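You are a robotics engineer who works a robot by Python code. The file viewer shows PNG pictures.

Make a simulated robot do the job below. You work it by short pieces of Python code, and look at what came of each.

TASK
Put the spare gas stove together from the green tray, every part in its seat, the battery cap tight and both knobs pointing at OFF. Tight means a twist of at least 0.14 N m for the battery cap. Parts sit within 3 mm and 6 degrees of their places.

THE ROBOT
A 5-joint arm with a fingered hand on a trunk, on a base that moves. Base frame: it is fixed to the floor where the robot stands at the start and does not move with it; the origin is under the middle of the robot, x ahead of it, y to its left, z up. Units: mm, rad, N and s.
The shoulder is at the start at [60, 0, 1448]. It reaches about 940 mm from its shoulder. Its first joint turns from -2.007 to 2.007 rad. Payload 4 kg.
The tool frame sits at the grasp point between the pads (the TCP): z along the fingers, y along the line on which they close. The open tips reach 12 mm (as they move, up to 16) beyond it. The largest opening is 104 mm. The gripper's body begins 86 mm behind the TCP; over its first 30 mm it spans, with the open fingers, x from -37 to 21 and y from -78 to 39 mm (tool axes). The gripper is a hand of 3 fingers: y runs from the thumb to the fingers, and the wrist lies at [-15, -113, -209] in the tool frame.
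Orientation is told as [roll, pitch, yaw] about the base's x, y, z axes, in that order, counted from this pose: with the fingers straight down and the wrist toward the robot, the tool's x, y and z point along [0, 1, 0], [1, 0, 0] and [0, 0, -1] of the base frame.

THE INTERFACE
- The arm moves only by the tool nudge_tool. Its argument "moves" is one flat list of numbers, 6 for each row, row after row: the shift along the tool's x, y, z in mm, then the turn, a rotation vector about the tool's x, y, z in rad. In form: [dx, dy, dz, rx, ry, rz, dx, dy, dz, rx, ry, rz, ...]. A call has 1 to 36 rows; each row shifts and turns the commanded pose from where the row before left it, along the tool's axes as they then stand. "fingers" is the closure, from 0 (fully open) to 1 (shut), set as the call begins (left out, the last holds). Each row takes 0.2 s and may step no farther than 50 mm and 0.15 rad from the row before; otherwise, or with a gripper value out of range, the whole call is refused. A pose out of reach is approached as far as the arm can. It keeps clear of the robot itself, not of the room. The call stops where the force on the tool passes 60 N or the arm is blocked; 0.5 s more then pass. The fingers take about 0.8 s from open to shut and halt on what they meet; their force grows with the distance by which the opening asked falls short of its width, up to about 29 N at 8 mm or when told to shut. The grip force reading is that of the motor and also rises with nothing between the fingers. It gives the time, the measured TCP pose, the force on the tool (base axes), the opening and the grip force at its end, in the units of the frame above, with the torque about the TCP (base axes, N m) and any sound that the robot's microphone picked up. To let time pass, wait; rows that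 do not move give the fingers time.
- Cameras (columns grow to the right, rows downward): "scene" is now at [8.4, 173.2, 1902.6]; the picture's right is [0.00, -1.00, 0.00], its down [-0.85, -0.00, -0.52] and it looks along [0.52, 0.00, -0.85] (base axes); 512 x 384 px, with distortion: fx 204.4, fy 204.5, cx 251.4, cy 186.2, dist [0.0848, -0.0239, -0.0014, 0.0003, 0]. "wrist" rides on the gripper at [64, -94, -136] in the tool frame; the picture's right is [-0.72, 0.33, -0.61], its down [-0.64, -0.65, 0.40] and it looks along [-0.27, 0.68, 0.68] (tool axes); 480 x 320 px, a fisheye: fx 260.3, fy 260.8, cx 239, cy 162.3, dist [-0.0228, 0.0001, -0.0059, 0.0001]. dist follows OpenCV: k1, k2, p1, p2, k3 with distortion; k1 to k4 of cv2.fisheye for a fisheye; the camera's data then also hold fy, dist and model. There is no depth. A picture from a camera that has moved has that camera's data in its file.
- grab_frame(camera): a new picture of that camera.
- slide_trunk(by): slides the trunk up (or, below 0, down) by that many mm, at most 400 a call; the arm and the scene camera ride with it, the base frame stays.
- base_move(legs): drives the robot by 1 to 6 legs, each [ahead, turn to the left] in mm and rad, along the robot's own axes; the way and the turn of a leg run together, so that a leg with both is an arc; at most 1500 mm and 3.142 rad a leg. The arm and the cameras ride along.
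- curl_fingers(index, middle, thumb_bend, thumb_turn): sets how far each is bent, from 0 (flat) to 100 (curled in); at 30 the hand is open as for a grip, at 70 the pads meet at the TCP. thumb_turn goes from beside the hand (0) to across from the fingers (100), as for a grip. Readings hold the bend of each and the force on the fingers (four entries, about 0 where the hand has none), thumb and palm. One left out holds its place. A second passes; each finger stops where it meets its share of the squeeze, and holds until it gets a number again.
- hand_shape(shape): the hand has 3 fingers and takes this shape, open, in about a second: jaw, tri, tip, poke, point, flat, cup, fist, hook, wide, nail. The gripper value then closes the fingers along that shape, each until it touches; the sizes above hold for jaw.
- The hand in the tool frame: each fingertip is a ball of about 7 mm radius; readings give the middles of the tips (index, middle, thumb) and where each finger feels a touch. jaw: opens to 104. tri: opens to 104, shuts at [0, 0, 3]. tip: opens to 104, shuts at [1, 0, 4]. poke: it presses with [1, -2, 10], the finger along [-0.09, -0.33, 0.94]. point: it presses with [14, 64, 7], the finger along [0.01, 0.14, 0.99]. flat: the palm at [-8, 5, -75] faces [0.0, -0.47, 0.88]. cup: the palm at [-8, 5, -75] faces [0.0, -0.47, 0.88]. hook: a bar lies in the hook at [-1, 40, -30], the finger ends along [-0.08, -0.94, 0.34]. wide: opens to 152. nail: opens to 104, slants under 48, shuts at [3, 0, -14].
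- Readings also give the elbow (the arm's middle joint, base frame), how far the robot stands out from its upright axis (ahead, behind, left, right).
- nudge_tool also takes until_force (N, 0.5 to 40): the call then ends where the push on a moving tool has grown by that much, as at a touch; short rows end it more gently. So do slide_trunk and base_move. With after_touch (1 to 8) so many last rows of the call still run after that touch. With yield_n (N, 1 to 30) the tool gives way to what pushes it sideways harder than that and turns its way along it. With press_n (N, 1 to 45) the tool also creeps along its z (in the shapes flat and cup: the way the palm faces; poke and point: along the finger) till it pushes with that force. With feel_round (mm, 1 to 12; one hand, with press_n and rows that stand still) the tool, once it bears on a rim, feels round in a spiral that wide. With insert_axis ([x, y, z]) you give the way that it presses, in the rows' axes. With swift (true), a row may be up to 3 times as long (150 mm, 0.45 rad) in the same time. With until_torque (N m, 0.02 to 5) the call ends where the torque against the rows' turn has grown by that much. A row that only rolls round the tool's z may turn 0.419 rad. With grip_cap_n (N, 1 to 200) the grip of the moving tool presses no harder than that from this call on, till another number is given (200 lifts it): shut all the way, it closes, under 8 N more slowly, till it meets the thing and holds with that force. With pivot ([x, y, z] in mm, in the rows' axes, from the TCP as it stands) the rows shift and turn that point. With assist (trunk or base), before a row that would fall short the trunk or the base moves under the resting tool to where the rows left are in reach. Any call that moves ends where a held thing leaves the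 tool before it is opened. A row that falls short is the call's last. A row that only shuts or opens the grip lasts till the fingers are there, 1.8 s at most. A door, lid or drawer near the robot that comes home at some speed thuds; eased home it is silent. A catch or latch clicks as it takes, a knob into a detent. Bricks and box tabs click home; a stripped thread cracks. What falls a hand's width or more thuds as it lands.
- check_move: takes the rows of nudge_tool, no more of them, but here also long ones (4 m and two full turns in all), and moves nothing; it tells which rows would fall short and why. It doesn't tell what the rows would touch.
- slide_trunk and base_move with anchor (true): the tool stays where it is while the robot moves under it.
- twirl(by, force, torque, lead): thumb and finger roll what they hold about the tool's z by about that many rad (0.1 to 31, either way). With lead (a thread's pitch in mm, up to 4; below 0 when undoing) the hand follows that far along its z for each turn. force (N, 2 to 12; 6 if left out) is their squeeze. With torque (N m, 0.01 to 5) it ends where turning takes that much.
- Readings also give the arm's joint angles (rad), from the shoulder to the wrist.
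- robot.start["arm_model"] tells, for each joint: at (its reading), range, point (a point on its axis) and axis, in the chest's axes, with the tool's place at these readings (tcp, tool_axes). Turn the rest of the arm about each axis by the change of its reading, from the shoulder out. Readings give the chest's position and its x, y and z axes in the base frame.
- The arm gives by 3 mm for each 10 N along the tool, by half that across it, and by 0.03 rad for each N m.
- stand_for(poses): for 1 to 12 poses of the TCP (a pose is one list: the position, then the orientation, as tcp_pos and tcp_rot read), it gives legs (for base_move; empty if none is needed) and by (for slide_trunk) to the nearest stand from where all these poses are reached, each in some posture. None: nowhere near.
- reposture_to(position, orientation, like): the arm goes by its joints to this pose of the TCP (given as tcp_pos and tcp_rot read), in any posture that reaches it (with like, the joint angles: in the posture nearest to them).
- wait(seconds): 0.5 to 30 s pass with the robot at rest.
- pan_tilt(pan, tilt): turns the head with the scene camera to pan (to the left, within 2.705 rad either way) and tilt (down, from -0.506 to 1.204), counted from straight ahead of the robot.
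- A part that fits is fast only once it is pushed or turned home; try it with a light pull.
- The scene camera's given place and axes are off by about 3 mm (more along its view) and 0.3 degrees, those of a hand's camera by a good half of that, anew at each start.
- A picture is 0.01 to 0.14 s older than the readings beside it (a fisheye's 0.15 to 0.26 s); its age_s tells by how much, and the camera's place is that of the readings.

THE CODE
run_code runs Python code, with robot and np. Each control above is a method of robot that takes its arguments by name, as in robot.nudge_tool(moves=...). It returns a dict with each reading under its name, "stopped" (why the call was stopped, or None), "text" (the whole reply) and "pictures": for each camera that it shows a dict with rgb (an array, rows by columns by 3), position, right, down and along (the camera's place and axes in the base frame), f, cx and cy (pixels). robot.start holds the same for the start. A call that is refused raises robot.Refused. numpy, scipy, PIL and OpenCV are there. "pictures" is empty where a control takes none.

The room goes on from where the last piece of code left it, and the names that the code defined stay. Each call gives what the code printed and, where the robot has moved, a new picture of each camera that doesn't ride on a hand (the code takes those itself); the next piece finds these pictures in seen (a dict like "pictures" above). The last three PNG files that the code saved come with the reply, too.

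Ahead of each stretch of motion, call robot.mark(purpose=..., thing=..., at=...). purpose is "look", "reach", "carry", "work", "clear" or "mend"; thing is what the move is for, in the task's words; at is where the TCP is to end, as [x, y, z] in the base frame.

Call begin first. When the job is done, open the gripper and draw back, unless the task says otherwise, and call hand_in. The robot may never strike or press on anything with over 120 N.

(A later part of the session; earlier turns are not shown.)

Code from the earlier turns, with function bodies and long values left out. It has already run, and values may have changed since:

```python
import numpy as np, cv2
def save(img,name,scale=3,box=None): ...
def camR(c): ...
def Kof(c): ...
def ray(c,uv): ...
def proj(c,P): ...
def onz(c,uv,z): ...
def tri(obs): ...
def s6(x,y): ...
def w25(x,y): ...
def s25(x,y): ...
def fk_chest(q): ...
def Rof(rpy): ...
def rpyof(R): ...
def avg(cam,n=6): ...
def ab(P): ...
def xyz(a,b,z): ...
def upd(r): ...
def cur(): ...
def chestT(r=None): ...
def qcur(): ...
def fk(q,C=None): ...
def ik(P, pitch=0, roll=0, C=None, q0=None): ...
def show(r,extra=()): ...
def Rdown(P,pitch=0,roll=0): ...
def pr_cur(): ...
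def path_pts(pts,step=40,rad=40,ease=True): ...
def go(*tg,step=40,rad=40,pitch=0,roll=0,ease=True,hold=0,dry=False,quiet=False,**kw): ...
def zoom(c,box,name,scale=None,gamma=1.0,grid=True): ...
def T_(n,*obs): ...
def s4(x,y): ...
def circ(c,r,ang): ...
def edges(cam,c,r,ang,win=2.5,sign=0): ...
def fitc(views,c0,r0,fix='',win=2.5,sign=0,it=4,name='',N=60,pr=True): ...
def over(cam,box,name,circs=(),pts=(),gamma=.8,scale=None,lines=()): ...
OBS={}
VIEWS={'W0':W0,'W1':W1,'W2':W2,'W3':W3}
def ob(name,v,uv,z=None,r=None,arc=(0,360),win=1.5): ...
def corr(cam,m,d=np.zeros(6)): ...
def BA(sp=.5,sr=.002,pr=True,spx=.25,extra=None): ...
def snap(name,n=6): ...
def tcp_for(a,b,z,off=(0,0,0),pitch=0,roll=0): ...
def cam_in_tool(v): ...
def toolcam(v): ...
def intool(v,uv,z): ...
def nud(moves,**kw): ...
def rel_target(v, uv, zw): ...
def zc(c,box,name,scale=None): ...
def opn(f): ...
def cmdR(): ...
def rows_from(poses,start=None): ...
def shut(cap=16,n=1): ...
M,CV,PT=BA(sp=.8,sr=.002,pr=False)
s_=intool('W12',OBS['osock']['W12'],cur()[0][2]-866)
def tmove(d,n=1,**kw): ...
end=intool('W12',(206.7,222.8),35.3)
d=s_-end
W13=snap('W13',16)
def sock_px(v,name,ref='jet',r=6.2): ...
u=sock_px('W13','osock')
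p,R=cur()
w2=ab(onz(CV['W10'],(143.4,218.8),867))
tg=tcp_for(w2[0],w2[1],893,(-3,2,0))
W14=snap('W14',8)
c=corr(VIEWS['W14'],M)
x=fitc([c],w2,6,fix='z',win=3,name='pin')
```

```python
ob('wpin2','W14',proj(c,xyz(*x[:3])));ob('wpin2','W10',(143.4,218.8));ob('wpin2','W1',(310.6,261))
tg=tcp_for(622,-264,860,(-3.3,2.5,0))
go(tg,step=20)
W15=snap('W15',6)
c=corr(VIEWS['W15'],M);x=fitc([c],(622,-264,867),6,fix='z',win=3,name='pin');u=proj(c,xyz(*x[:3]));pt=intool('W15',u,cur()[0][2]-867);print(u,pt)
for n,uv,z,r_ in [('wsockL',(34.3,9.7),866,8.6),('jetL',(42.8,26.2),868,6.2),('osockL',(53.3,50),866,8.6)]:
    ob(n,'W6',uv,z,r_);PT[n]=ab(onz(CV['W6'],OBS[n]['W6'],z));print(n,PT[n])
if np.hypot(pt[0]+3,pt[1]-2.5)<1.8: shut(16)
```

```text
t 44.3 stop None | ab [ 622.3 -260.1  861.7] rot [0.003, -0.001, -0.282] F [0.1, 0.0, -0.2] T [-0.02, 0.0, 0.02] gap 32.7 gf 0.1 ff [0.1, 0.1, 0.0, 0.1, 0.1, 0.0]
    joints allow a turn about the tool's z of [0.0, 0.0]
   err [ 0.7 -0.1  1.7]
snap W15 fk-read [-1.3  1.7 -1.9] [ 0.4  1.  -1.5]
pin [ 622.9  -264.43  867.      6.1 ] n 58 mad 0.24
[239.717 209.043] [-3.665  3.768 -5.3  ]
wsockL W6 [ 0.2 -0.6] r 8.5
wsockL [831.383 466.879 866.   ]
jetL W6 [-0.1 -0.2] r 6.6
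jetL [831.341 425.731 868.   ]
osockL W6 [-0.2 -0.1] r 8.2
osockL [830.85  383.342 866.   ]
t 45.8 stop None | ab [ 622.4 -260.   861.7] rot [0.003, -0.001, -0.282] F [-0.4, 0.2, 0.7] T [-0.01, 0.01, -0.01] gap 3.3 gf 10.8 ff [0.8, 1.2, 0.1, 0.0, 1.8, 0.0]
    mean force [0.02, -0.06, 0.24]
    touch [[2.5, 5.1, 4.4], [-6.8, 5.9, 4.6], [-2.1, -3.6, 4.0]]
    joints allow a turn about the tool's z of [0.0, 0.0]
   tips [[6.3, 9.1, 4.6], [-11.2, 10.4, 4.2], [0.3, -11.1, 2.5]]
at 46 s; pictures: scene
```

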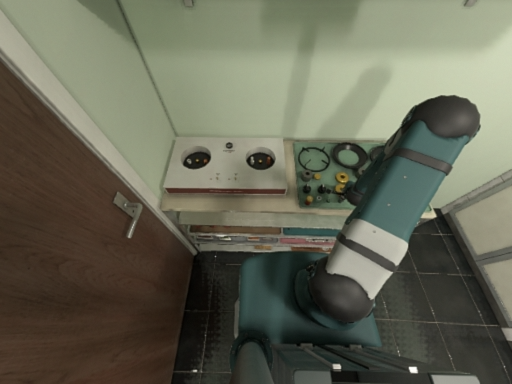

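```python
p,R=cur()
tg=tcp_for(830.5,466.5,877,(-3.8,3,37.3))
print(ik(tg+[0,0,-27])[0],ik(tg+[0,0,-27])[2])
robot.mark(purpose='carry',thing='second white ignition pin',at=list(tg+[0,0,-27]))
go(p+[0,0,22],step=8,ease=False,quiet=True)
p,R=cur()
go(p+[0,0,75],xyz(730,20,975),tg+[0,0,52],tg,step=48,rad=40)
W16=snap('W16',12)
save(W16['rgb'],'b.png',3)
zc(W16,(175,190,260,255),'a.png');
```

```text
[-0.66   1.42   0.691  0.385  0.   ] 7.11882976450091e-12
t 51.3 stop None | ab [825.4 468.9 913.1] rot [0.002, -0.003, 0.947] F [0.5, 0.0, 0.2] T [-0.02, 0.03, -0.02] gap 2.4 gf 11.0 ff [6.4, 10.3, 0.1, 0.0, 11.0, 0.1]
    touch [[1.1, 5.4, 2.5], [-9.3, 7.2, 4.6], [-2.4, -1.9, 2.9]]
    joints allow a turn about the tool's z of [0.0, 0.0]
   err [-0.7  1.1 -1.2]
snap W16 fk-read [ 0.8  0.9 -0.6] [-1.4 -0.1 -0.1]
at 51 s; pictures: scene, b.png, a.png
```

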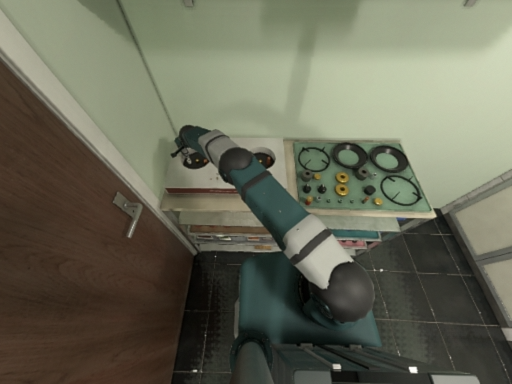

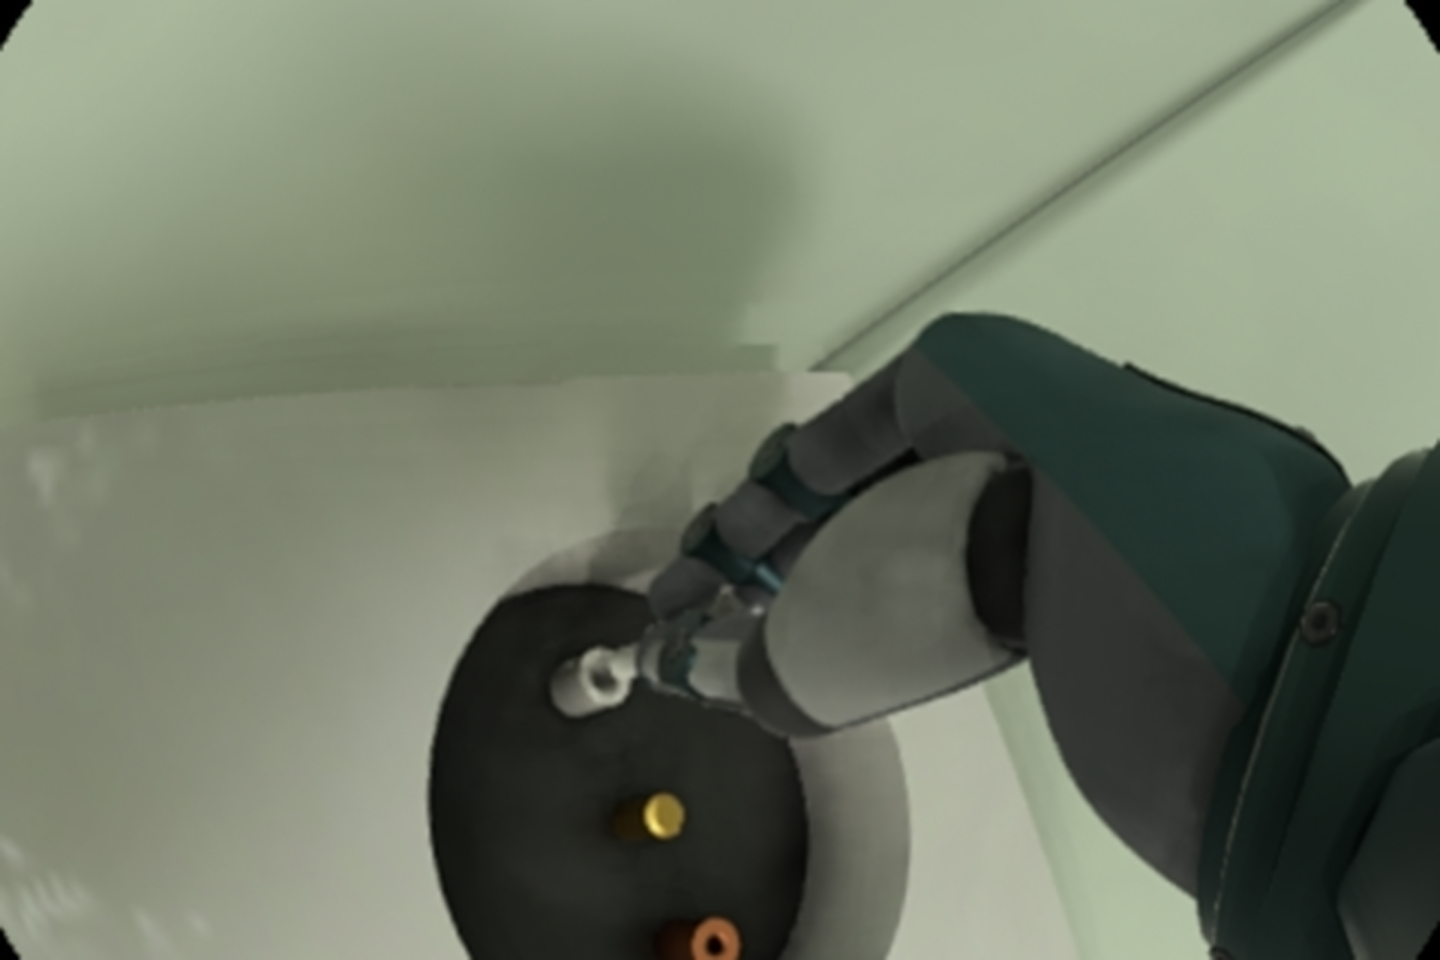

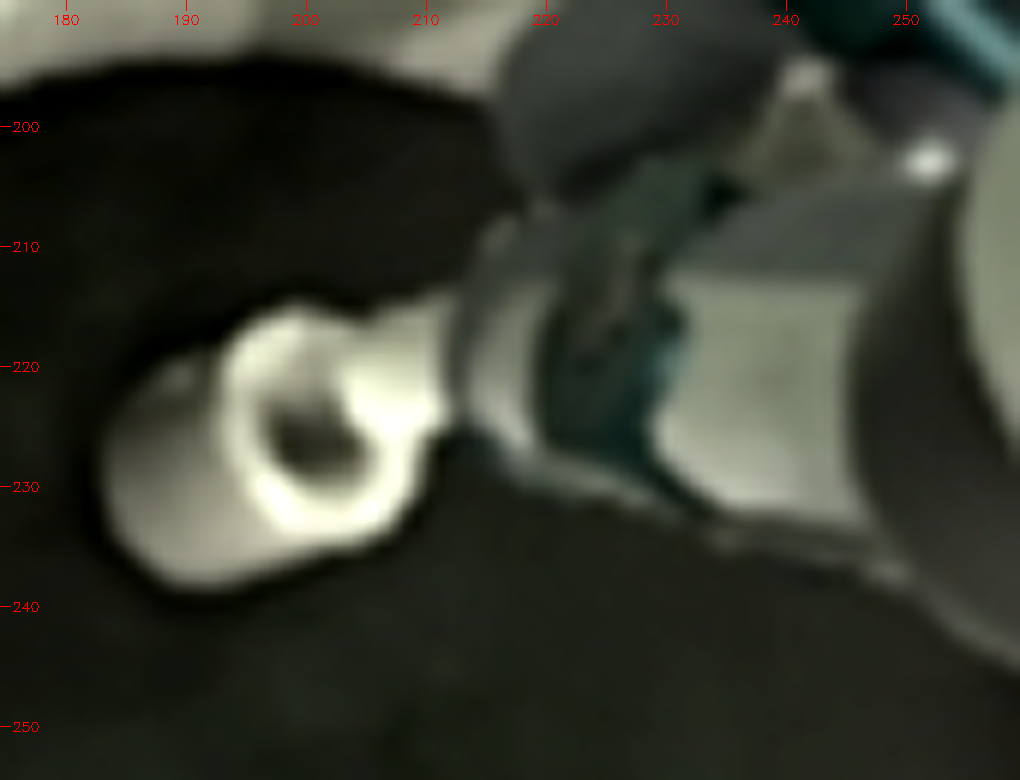

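```python
ob('wsockL','W16',(201.2,225));ob('jetL','W16',(221,272),868,6.2);ob('osockL','W16',(238,314),866,8.4,(-60,180))
ob('wpin2','W15',u)
M,CV,PT=BA(sp=.8,sr=.002,pr=False);print(M,[PT[k] for k in('wsockL','jetL','osockL','wpin2')])
print('ball',intool('W16',(251.8,202.9),-14.5))
end=intool('W16',(207.6,221),37.3);s_=intool('W16',OBS['wsockL']['W16'],cur()[0][2]-866);d=s_-end;print(end,s_,d)
tmove([d[0],d[1],d[2]-3],2)
W17=snap('W17',16)
zc(W17,(188,205,222,237),'a.png',30)
u=sock_px('W17','wsockL','jetL');print(u,intool('W17',u,cur()[0][2]-866),end)
```

```text
jetL W16 [ 0.1 -0.6] r 6.3
osockL W16 [0.3 0.8] r 8.4
[ 0.394  0.377  0.052 -0.003  0.001  0.002] [array([833.102, 469.698, 864.66 ]), array([832.448, 427.123, 867.485]), array([832.037, 384.624, 865.369]), array([ 623.007, -265.481,  865.981])]
ball [ -5.252   7.321 -14.5  ]
[-3.083  6.225 37.3  ] [-3.374  5.039 47.1  ] [-0.292 -1.187  9.8  ]
t 52.2 stop None | ab [824.1 468.  905.6] rot [0.002, -0.003, 0.947] F [-0.1, 0.1, -0.6] T [0.0, 0.01, 0.0] gap 1.7 gf 10.8 ff [5.8, 9.6, 0.1, 0.0, 10.9, 0.1]
    touch [[0.8, 6.9, 3.2], [-8.8, 6.6, 4.7], [-2.4, -1.6, 2.2]]
    joints allow a turn about the tool's z of [0.0, 0.0]
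snap W17 fk-read [ 1.3  1.5 -0.5] [ 0.2 -1.2  0. ]
jetL [832.3  428.92 867.49   6.2 ] n 60 mad 0.09
[204.829 220.818] [-1.757  6.117 39.6  ] [-3.083  6.225 37.3  ]
at 52 s; pictures: scene, a.png
```

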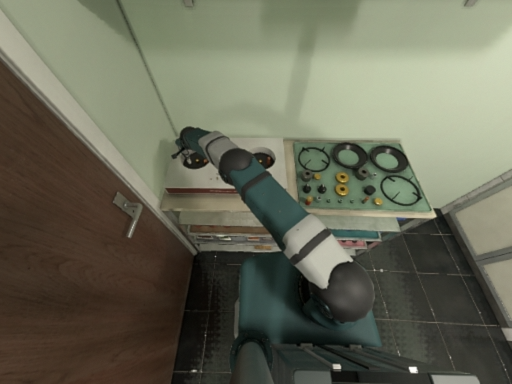

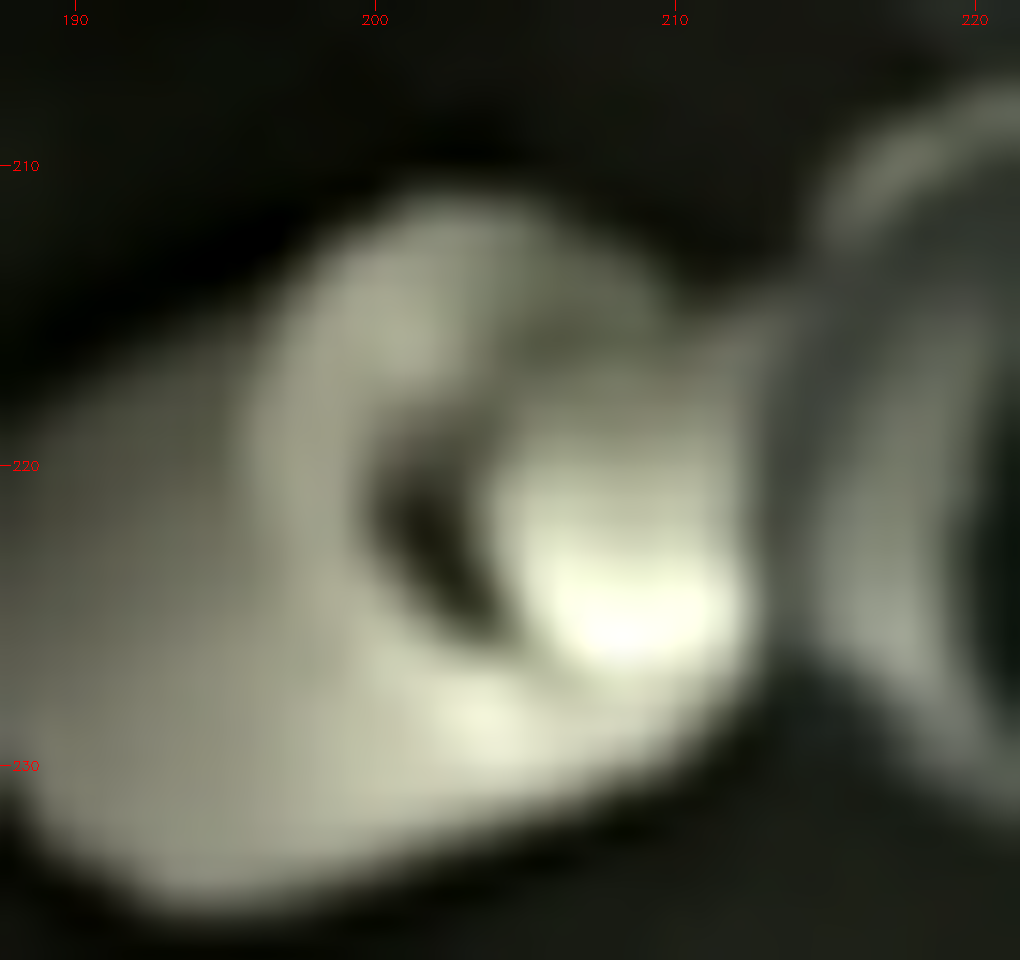

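```python
r=nud([1.5,0,0.5,0,0,0]+[0,0,1.5,0,0,0]*2+[-.1,0,3,0,0,0]*5+[0,0,2,0,0,0]*3,until_force=6)
```

```text
t 55.1 stop stopped in row 11: the force on the tool changed by as much as was asked; the commanded pose now lies on the row's line, as far along as the tool got | ab [824.9 469.6 885.9] rot [0.001, -0.004, 0.947] F [-1.4, 1.4, 0.6] T [-0.01, -0.06, -0.02] gap 1.7 gf 15.9 ff [11.7, 16.6, 0.0, 0.1, 16.1, 0.1]
    touch [[2.6, 6.3, 3.2], [-6.9, 8.4, 7.5], [-1.1, -2.4, 2.9]]
    joints allow a turn about the tool's z of [0.0, 0.0]
    heard snap
    stopped in row 11 the force on the tool changed by as much as was asked; the commanded pose now lies on the row's line, as far along as the tool got
at 55 s; pictures: scene
```

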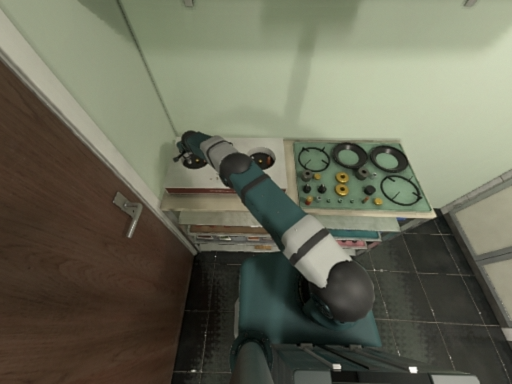

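```python
S4=avg('scene',10)
p,R=cur()
robot.mark(purpose='clear',thing='second white ignition pin',at=list(p+[0,0,50]))
opn(.68)
o2=PT['opin2'];print(o2)
tg=tcp_for(621.8,-373.3,893,(-3,2,0))
robot.mark(purpose='reach',thing='second orange thermocouple pin',at=list(tg+[0,0,-33]))
go(p+[0,0,65],xyz(740,0,955),tg+[0,0,35],tg,step=48,rad=35)
W18=snap('W18',8)
c=corr(VIEWS['W18'],M)
x=fitc([c],(621.8,-373.3,866),6,fix='z',win=3,name='pin')
over(c,(150,170,270,270),'a.png',[x]);save(W18['rgb'],'b.png',3)
zoom(S4,(285,130,440,225),'c.png',gamma=.8);
```

```text
[ 622.093 -375.13   862.337]
t 61.1 stop None | ab [ 620.7 -370.4  893.7] rot [-0.001, 0.001, -0.455] F [0.6, -0.1, 0.7] T [0.03, 0.0, 0.0] gap 33.6 gf 0.0 ff [0.2, 0.0, 0.1, 0.0, 0.0, 0.0]
    joints allow a turn about the tool's z of [0.0, 0.0]
   err [-1.4 -1.1  0.7]
snap W18 fk-read [-1.   2.1 -0.9] [ 1.4  0.5 -1.5]
pin [ 619.22 -371.71  866.      6.37] n 52 mad 0.23
at 61 s; pictures: scene, a.png, b.png, c.png
```

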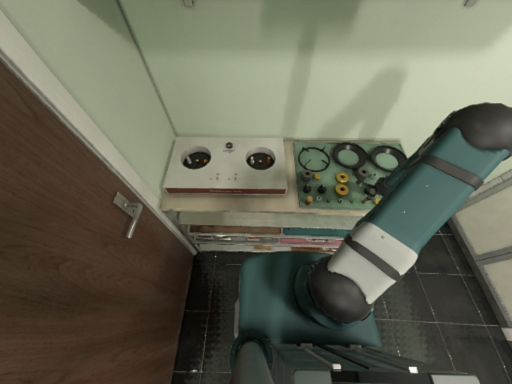

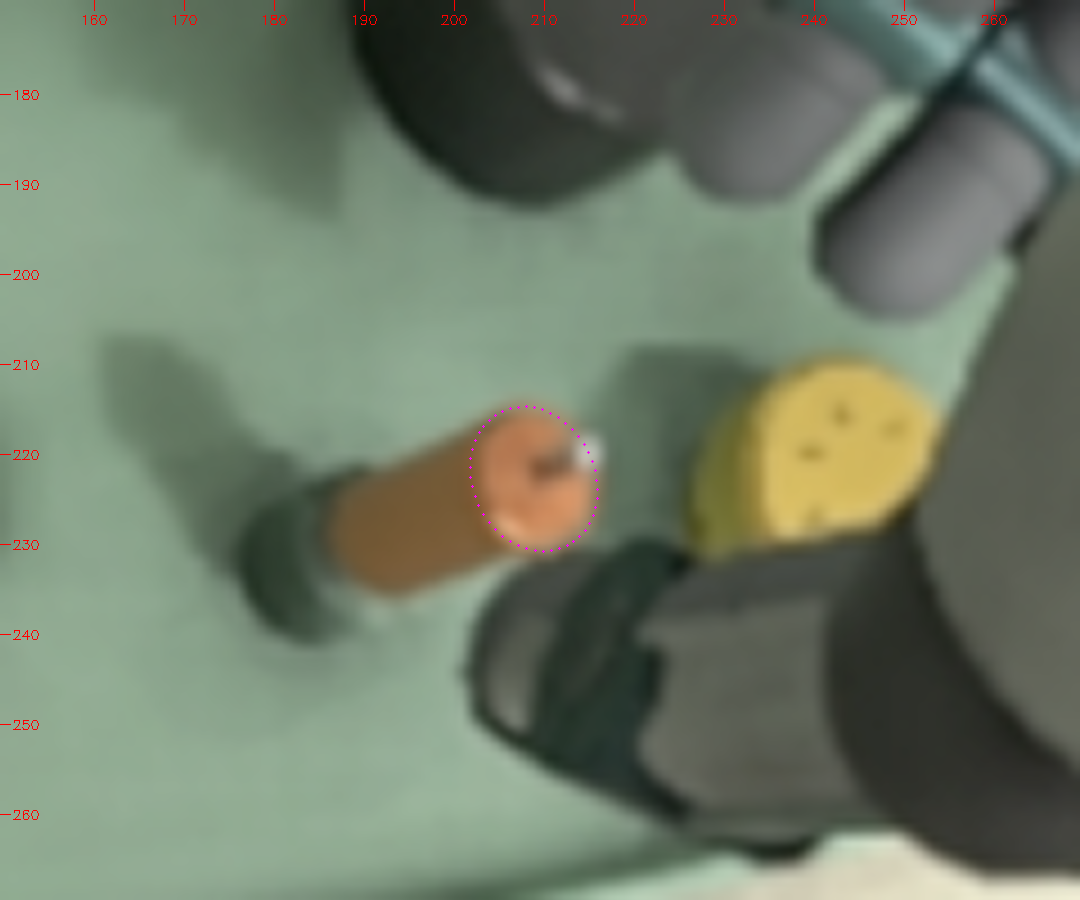

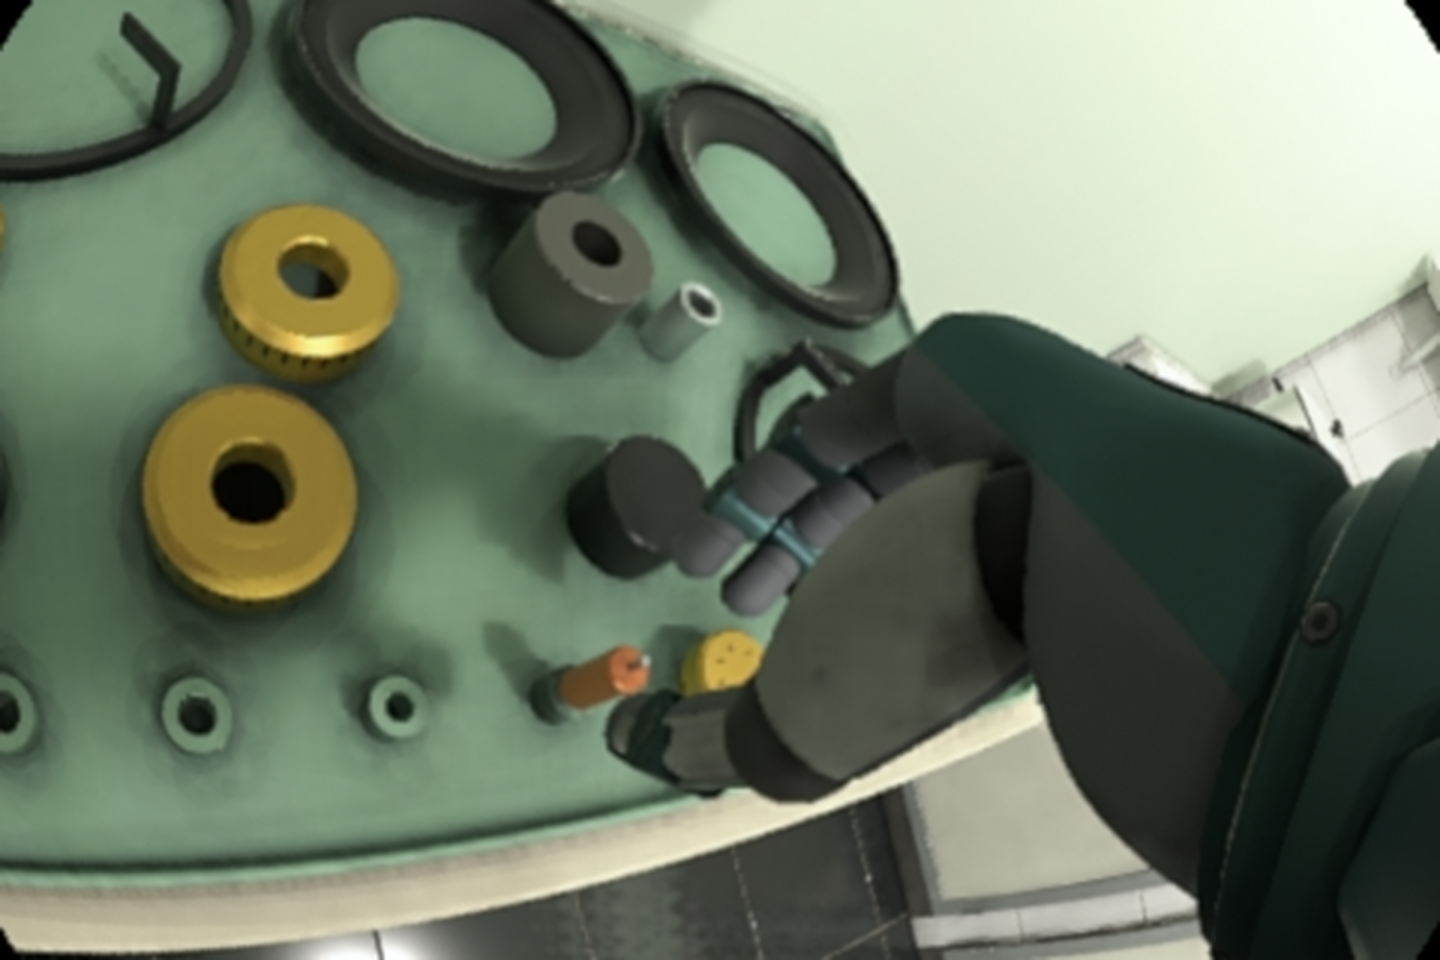

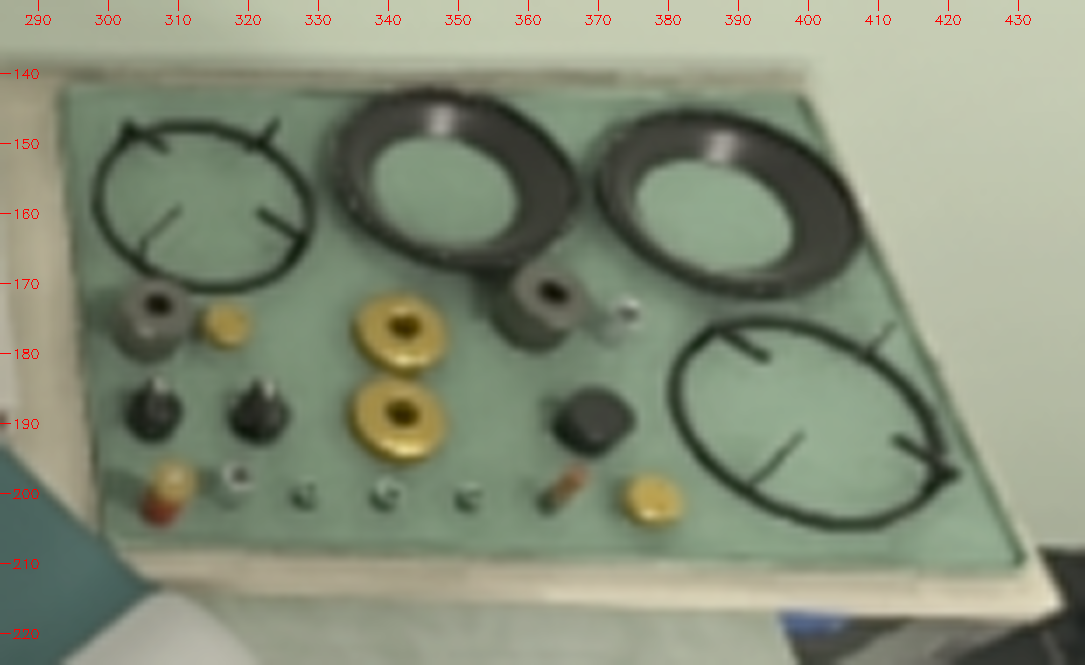

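```python
u=proj(c,xyz(*x[:3]));ob('opin2','W18',u);o2=ab(onz(c,u,865.3));print(o2)
tg=tcp_for(o2[0],o2[1],859.5,(-3,2,0))
go(tg,step=20)
W19=snap('W19',6)
c=corr(VIEWS['W19'],M);x=fitc([c],o2,6,fix='z',win=3,name='pin');u=proj(c,xyz(*x[:3]));pt=intool('W19',u,cur()[0][2]-865.3);print(u,pt);ob('opin2','W19',u)
if np.hypot(pt[0]+3,pt[1]-2.5)<2: shut(16)
zc(W19,(175,170,280,255),'a.png');
```

```text
[ 619.329 -372.184  865.3  ]
t 62.1 stop None | ab [ 620.  -367.6  857.7] rot [-0.001, 0.003, -0.455] F [0.5, -0.4, -0.3] T [-0.03, 0.02, -0.02] gap 33.6 gf 0.1 ff [0.0, 0.1, 0.0, 0.0, 0.0, 0.0]
    joints allow a turn about the tool's z of [0.0, 0.0]
   err [-0.2  1.  -1.8]
snap W19 fk-read [0.5 1.1 0.5] [ 0.3 -4.4 -1. ]
pin [ 620.23 -369.97  865.3     6.34] n 59 mad 0.13
[235.868 208.012] [ 0.614  0.998 -7.6  ]
at 62 s; pictures: scene, a.png
```

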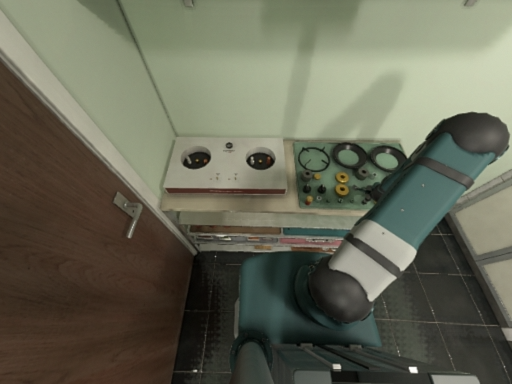

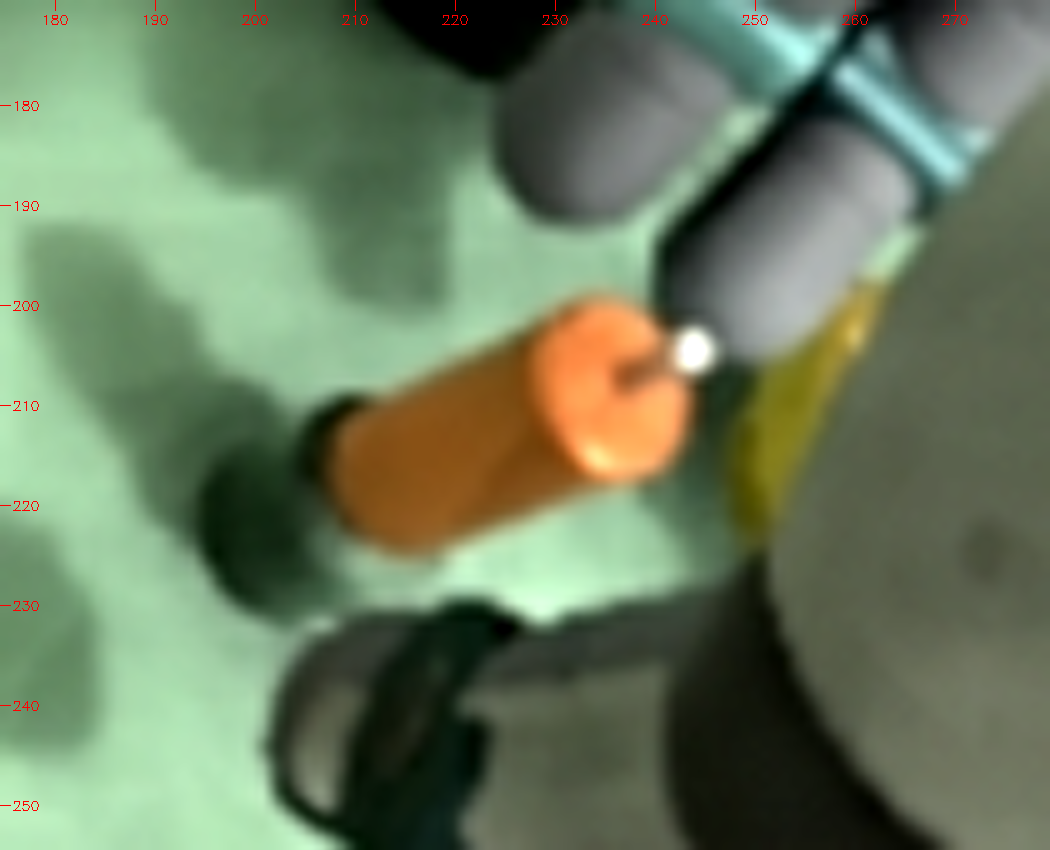

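```python
r=nud([2.3,0,0,0,0,0],fingers=.78)
r=shut(16)
assert r['grasp_force']>4
p,R=cur()
tg=tcp_for(832,385,876,(-3,3,35))
robot.mark(purpose='carry',thing='second orange thermocouple pin',at=list(tg+[0,0,-27]))
go(p+[0,0,22],step=8,ease=False,quiet=True)
p,R=cur()
go(p+[0,0,75],xyz(730,0,975),tg+[0,0,55],tg,step=48,rad=40)
W20=snap('W20',14)
save(W20['rgb'],'b.png',3)
zc(W20,(180,190,255,245),'a.png');
```

```text
t 62.8 stop None | ab [ 621.5 -366.4  859.7] rot [0.001, 0.001, -0.455] F [-0.6, 0.5, -0.1] T [-0.01, 0.0, 0.02] gap 24.5 gf 0.0 ff [0.0, 0.1, 0.1, 0.0, 0.0, 0.0]
    joints allow a turn about the tool's z of [0.0, 0.0]
t 64.1 stop None | ab [ 621.4 -366.5  859.7] rot [0.001, 0.001, -0.455] F [0.1, -0.2, -0.4] T [0.0, 0.0, -0.02] gap 5.4 gf 9.5 ff [2.0, 0.7, 0.1, 0.1, 2.4, 0.0]
    mean force [0.12, 0.39, 0.33]
    touch [[3.3, 3.0, 4.0], [-6.4, 2.5, 3.9], [-0.2, -6.5, 2.9]]
    joints allow a turn about the tool's z of [0.0, 0.0]
   tips [[6.3, 8.3, 3.7], [-11.3, 5.8, 4.4], [1.1, -14.4, 3.8]]
t 69.7 stop None | ab [829.4 384.7 911.4] rot [0.003, 0.0, 0.854] F [0.3, 0.1, -0.7] T [0.03, 0.03, 0.02] gap 1.5 gf 14.9 ff [0.0, 10.4, 0.0, 0.1, 10.7, 0.0]
    touch [None, [-7.9, 8.5, 4.8], [-0.4, -2.5, 2.1]]
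    joints allow a turn about the tool's z of [0.0, 0.0]
   err [ 1.8 -0.7  0.4]
snap W20 fk-read [-1.1  1.1 -1. ] [-0.9  0.7 -1.4]
at 70 s; pictures: scene, b.png, a.png
```

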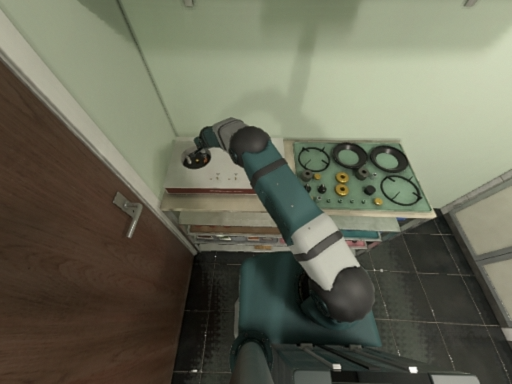

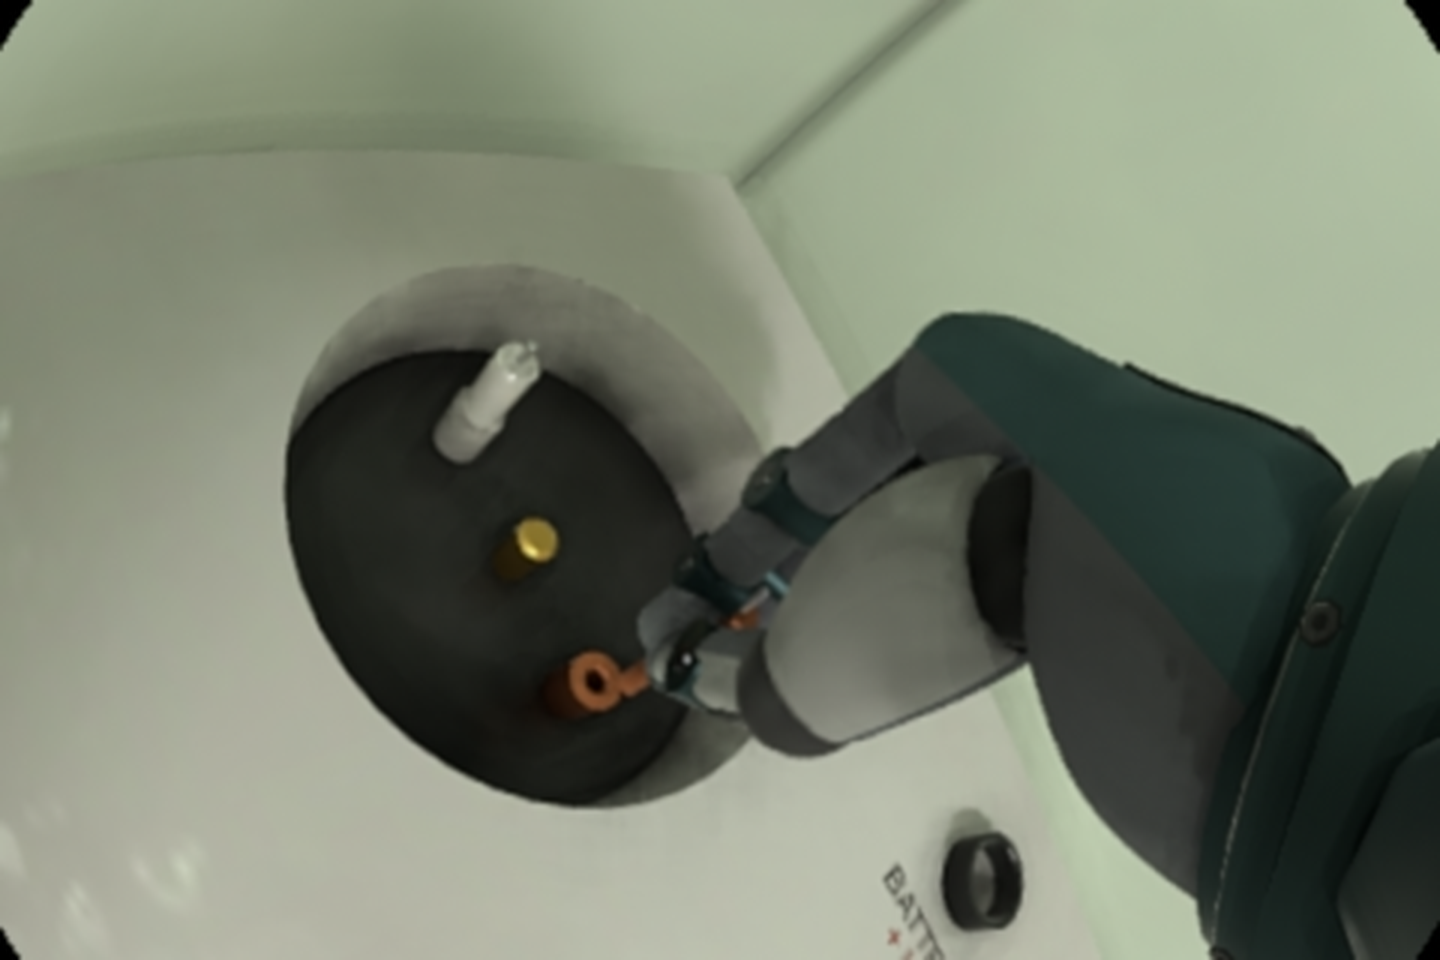

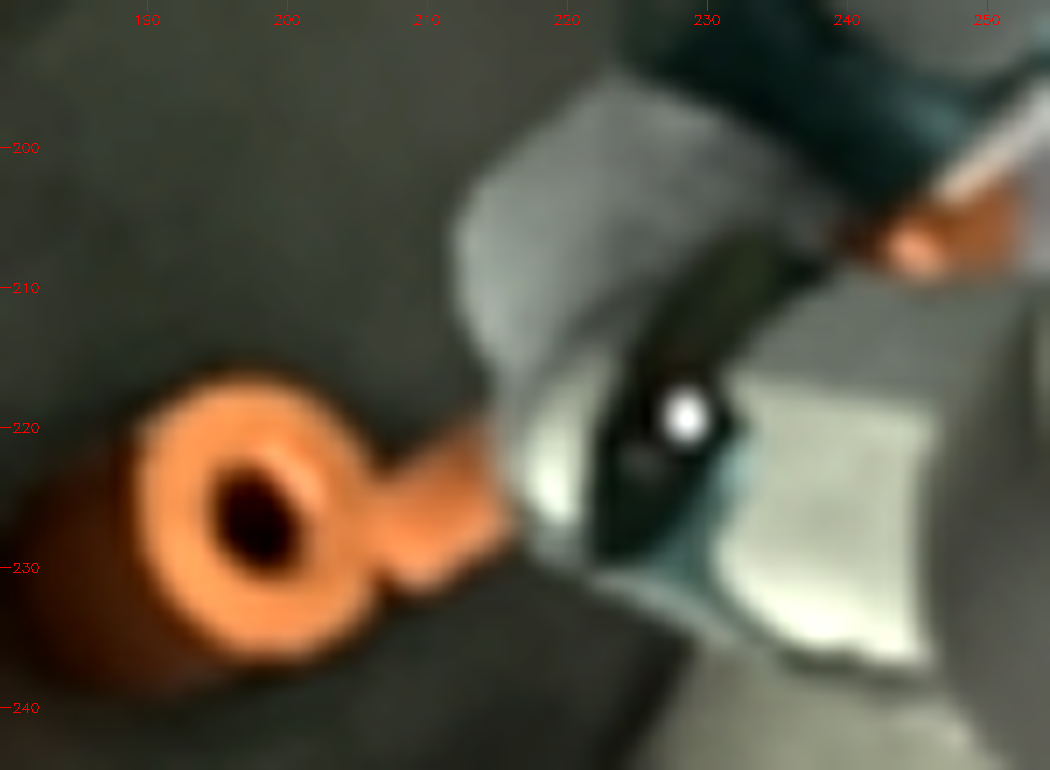

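```python
ob('osockL','W20',(198,226.3),866,8.4,(20,340));ob('jetL','W20',(179,179.5),868,6.2)
M,CV,PT=BA(sp=.8,sr=.002,pr=False);print(M,[PT[k] for k in('wsockL','jetL','osockL','opin2')])
zc(W20,(195,212,225,240),'b.png',30)
end=intool('W20',(209.3,227.6),35);s_=intool('W20',OBS['osockL']['W20'],cur()[0][2]-866);d=s_-end;print(end,s_,d)
print('top',intool('W20',(245.5,204),-6.5))
tmove([d[0],d[1],d[2]-3.5],2)
W21=snap('W21',16)
zc(W21,(192,210,226,242),'a.png',30)
u=sock_px('W21','osockL','jetL');print(u,intool('W21',u,cur()[0][2]-866),end)
```

```text
osockL W20 [0.3 0.2] r 8.3
jetL W20 [-0.3 -0.2] r 6.2
[ 0.275  0.45  -0.118 -0.003  0.001  0.002] [array([832.798, 469.322, 864.612]), array([832.149, 426.707, 867.436]), array([831.653, 384.331, 865.376]), array([ 620.382, -371.772,  864.422])]
[-5.86   0.644 35.   ] [-0.951  1.033 45.4  ] [ 4.909  0.389 10.4  ]
top [-5.387  9.329 -6.5  ]
t 70.5 stop None | ab [828.7 391.8 904.8] rot [0.002, -0.002, 0.86] F [0.1, 0.5, 0.0] T [-0.03, 0.0, -0.02] gap 2.4 gf 16.2 ff [0.0, 10.2, 0.1, 0.1, 14.2, 0.0]
    touch [None, [-9.0, 8.4, 5.2], [-1.2, -2.1, 1.3]]
    joints allow a turn about the tool's z of [0.0, 0.0]
snap W21 fk-read [-1.5 -1.2 -0.7] [-0.2 -0.2  1.2]
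jetL [831.06 428.26 867.44   6.2 ] n 60 mad 0.23
[205.02  226.496] [-3.681  1.217 38.8  ] [-5.86   0.644 35.   ]
at 70 s; pictures: scene, b.png, a.png
```

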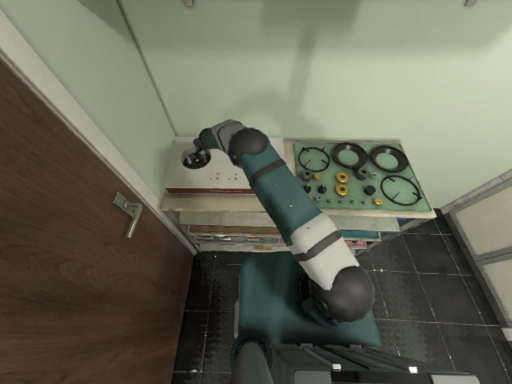

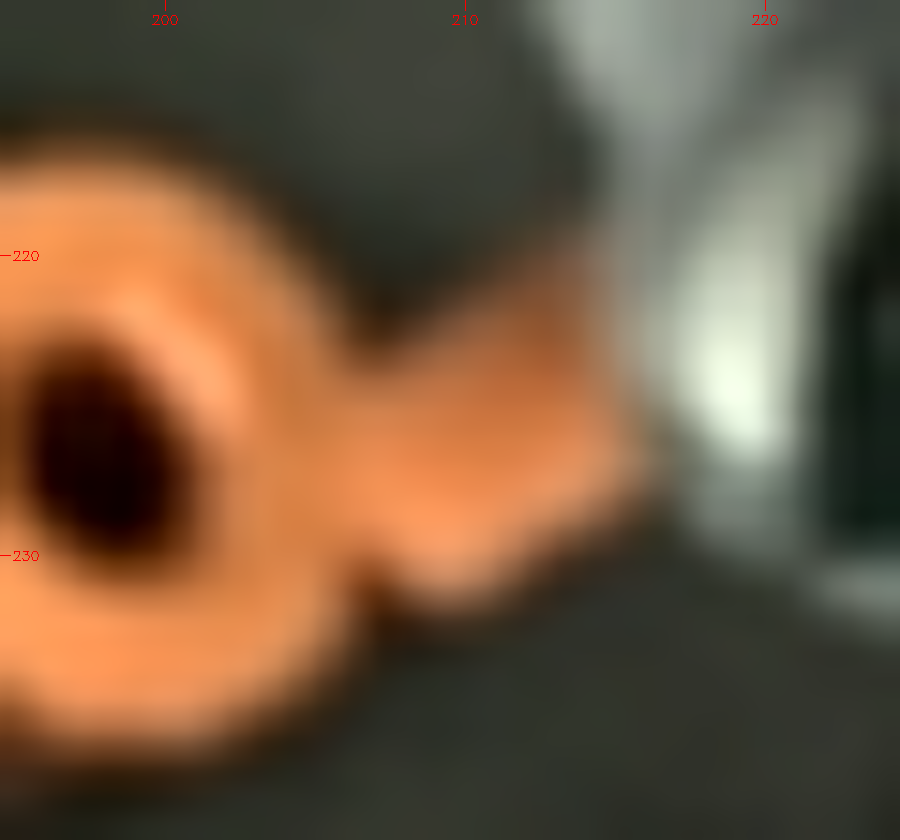

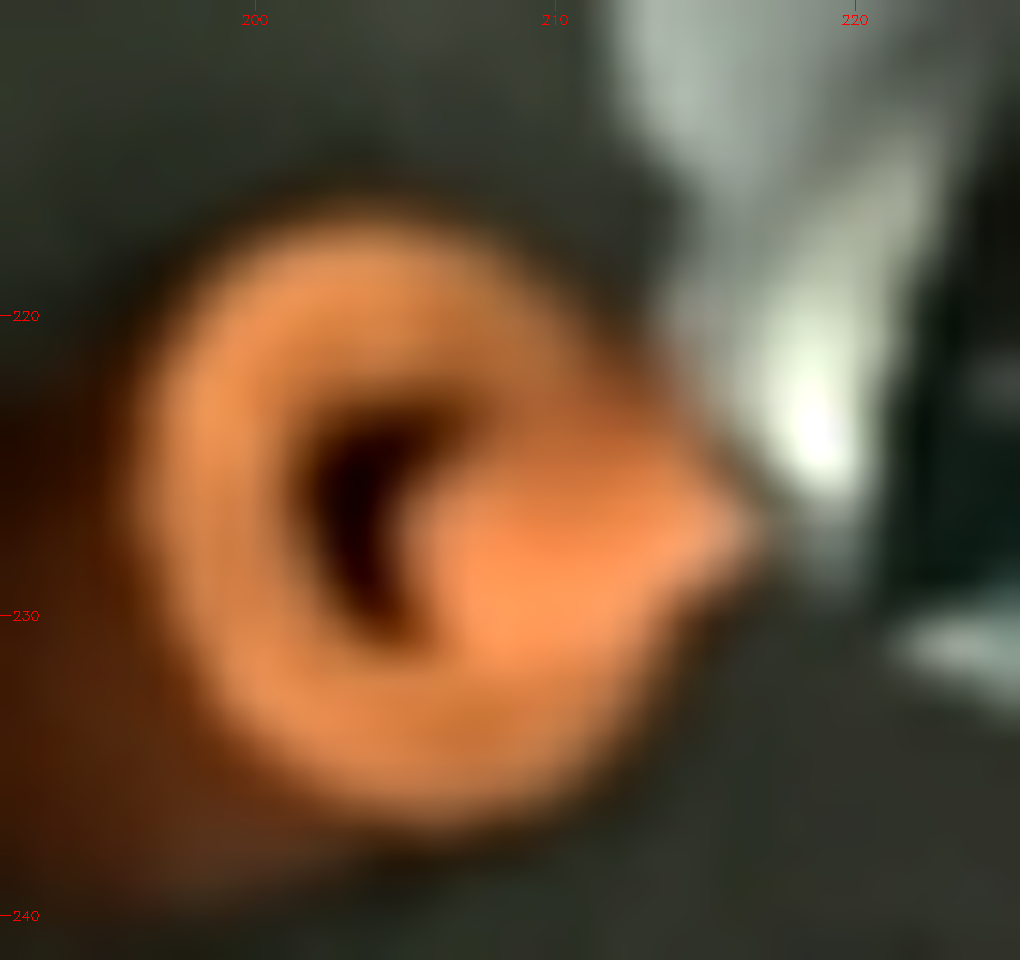

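```python
end=intool('W21',(208.2,228),35);s_=intool('W21',(205,226.6),38.8);d=s_-end;print(end,d)
r=nud([d[0]*.9,d[1]*.9,1,0,0,0]+[0,0,2,0,0,0]*3+[0,0,1.5,0,0,0],until_force=3)
W22=snap('W22',12);zc(W22,(185,200,240,245),'a.png');
```

```text
[-5.169 -0.245 35.   ] [1.463 1.374 3.8  ]
t 72.0 stop None | ab [829.1 390.4 896.8] rot [0.002, -0.003, 0.864] F [1.6, 0.6, 2.6] T [-0.03, -0.03, 0.04] gap 2.4 gf 16.4 ff [0.1, 10.6, 0.1, 0.0, 14.7, 0.0]
    touch [None, [-8.9, 8.0, 4.2], [-0.6, -1.4, 2.1]]
    joints allow a turn about the tool's z of [0.0, 0.0]
snap W22 fk-read [-1.7  2.6 -0.4] [ 0.6 -0.8 -1. ]
at 72 s; pictures: scene, a.png
```

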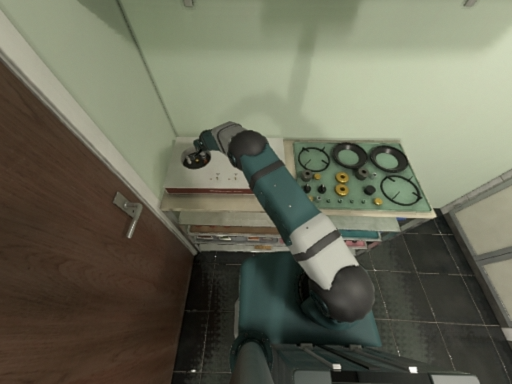

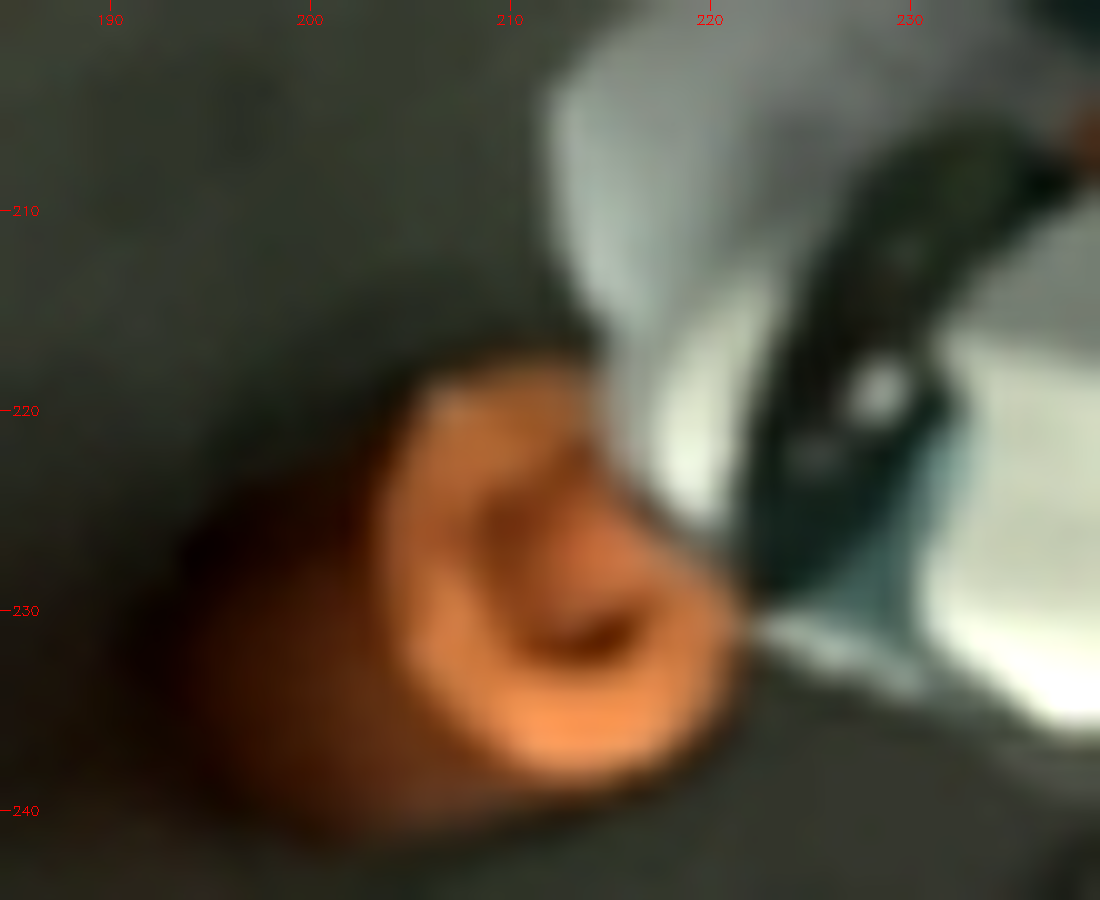

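```python
print(intool('W22',(212.5,227.8),30.8))
def rows_pivot(piv,steps):
    # steps: list of (world shift of the pivot, pitch, roll)
    p,R=cur();P=p+R@np.array(piv,float);poses=[]
    for d,pi,ro in steps:
        P=P+np.array(d,float);Q=P.copy()
        for _ in range(3): Q=P-Rdown(Q,pi,ro)@np.array(piv,float)
        poses.append((Q,Rdown(Q,pi,ro)))
    return rows_from(poses)
p,R=cur();lat=R@np.array([-.4,-.5,0])
mv=rows_pivot((-5.5,0,33),[(lat,.05,0),([0,0,-1],.1,0)]+[([0,0,-2.5],.1,0)]*7)
r=nud(mv,until_force=7)
```

```text
[-6.622 -0.128 30.8  ]
t 73.7 stop stopped in row 6: the force on the tool changed by as much as was asked; the commanded pose now lies on the row's line, as far along as the tool got | ab [824.6 389.6 893.8] rot [0.002, -0.1, 0.863] F [-0.3, -0.5, 2.1] T [-0.01, 0.0, 0.02] gap 2.1 gf 16.2 ff [0.0, 11.0, 0.0, 0.0, 15.2, 0.1]
    touch [None, [-8.9, 8.4, 5.2], [-1.1, -2.4, 1.6]]
    joints allow a turn about the tool's z of [0.0, 0.0]
    stopped in row 6 the force on the tool changed by as much as was asked; the commanded pose now lies on the row's line, as far along as the tool got
at 74 s; pictures: scene
```

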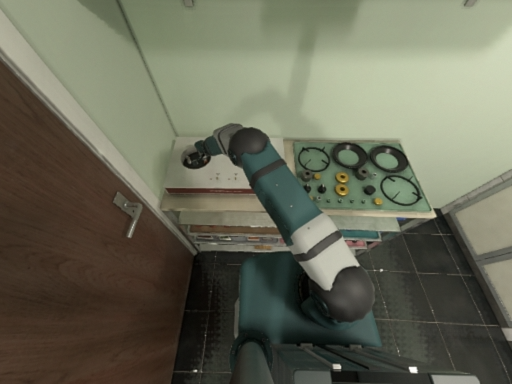

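```python
W23=snap('W23',14);zc(W23,(185,185,265,245),'a.png');save(W23['rgb'],'b.png',3)
u=sock_px('W23','osockL','jetL');c=corr(VIEWS['W23'],M);P=onz(c,u,866);p,R=cur();print(u,R.T@(P-p),'vertical in tool',R.T@[0,0,-1])
```

```text
snap W23 fk-read [ 0.4  0.2 -1.9] [-0.2 -0.7 -1. ]
jetL [832.75 427.34 867.44   6.2 ] n 60 mad 0.22
[214.822 224.587] [-7.817  0.643 27.988] vertical in tool [-0.002 -0.1    0.995]
at 74 s; pictures: a.png, b.png
```

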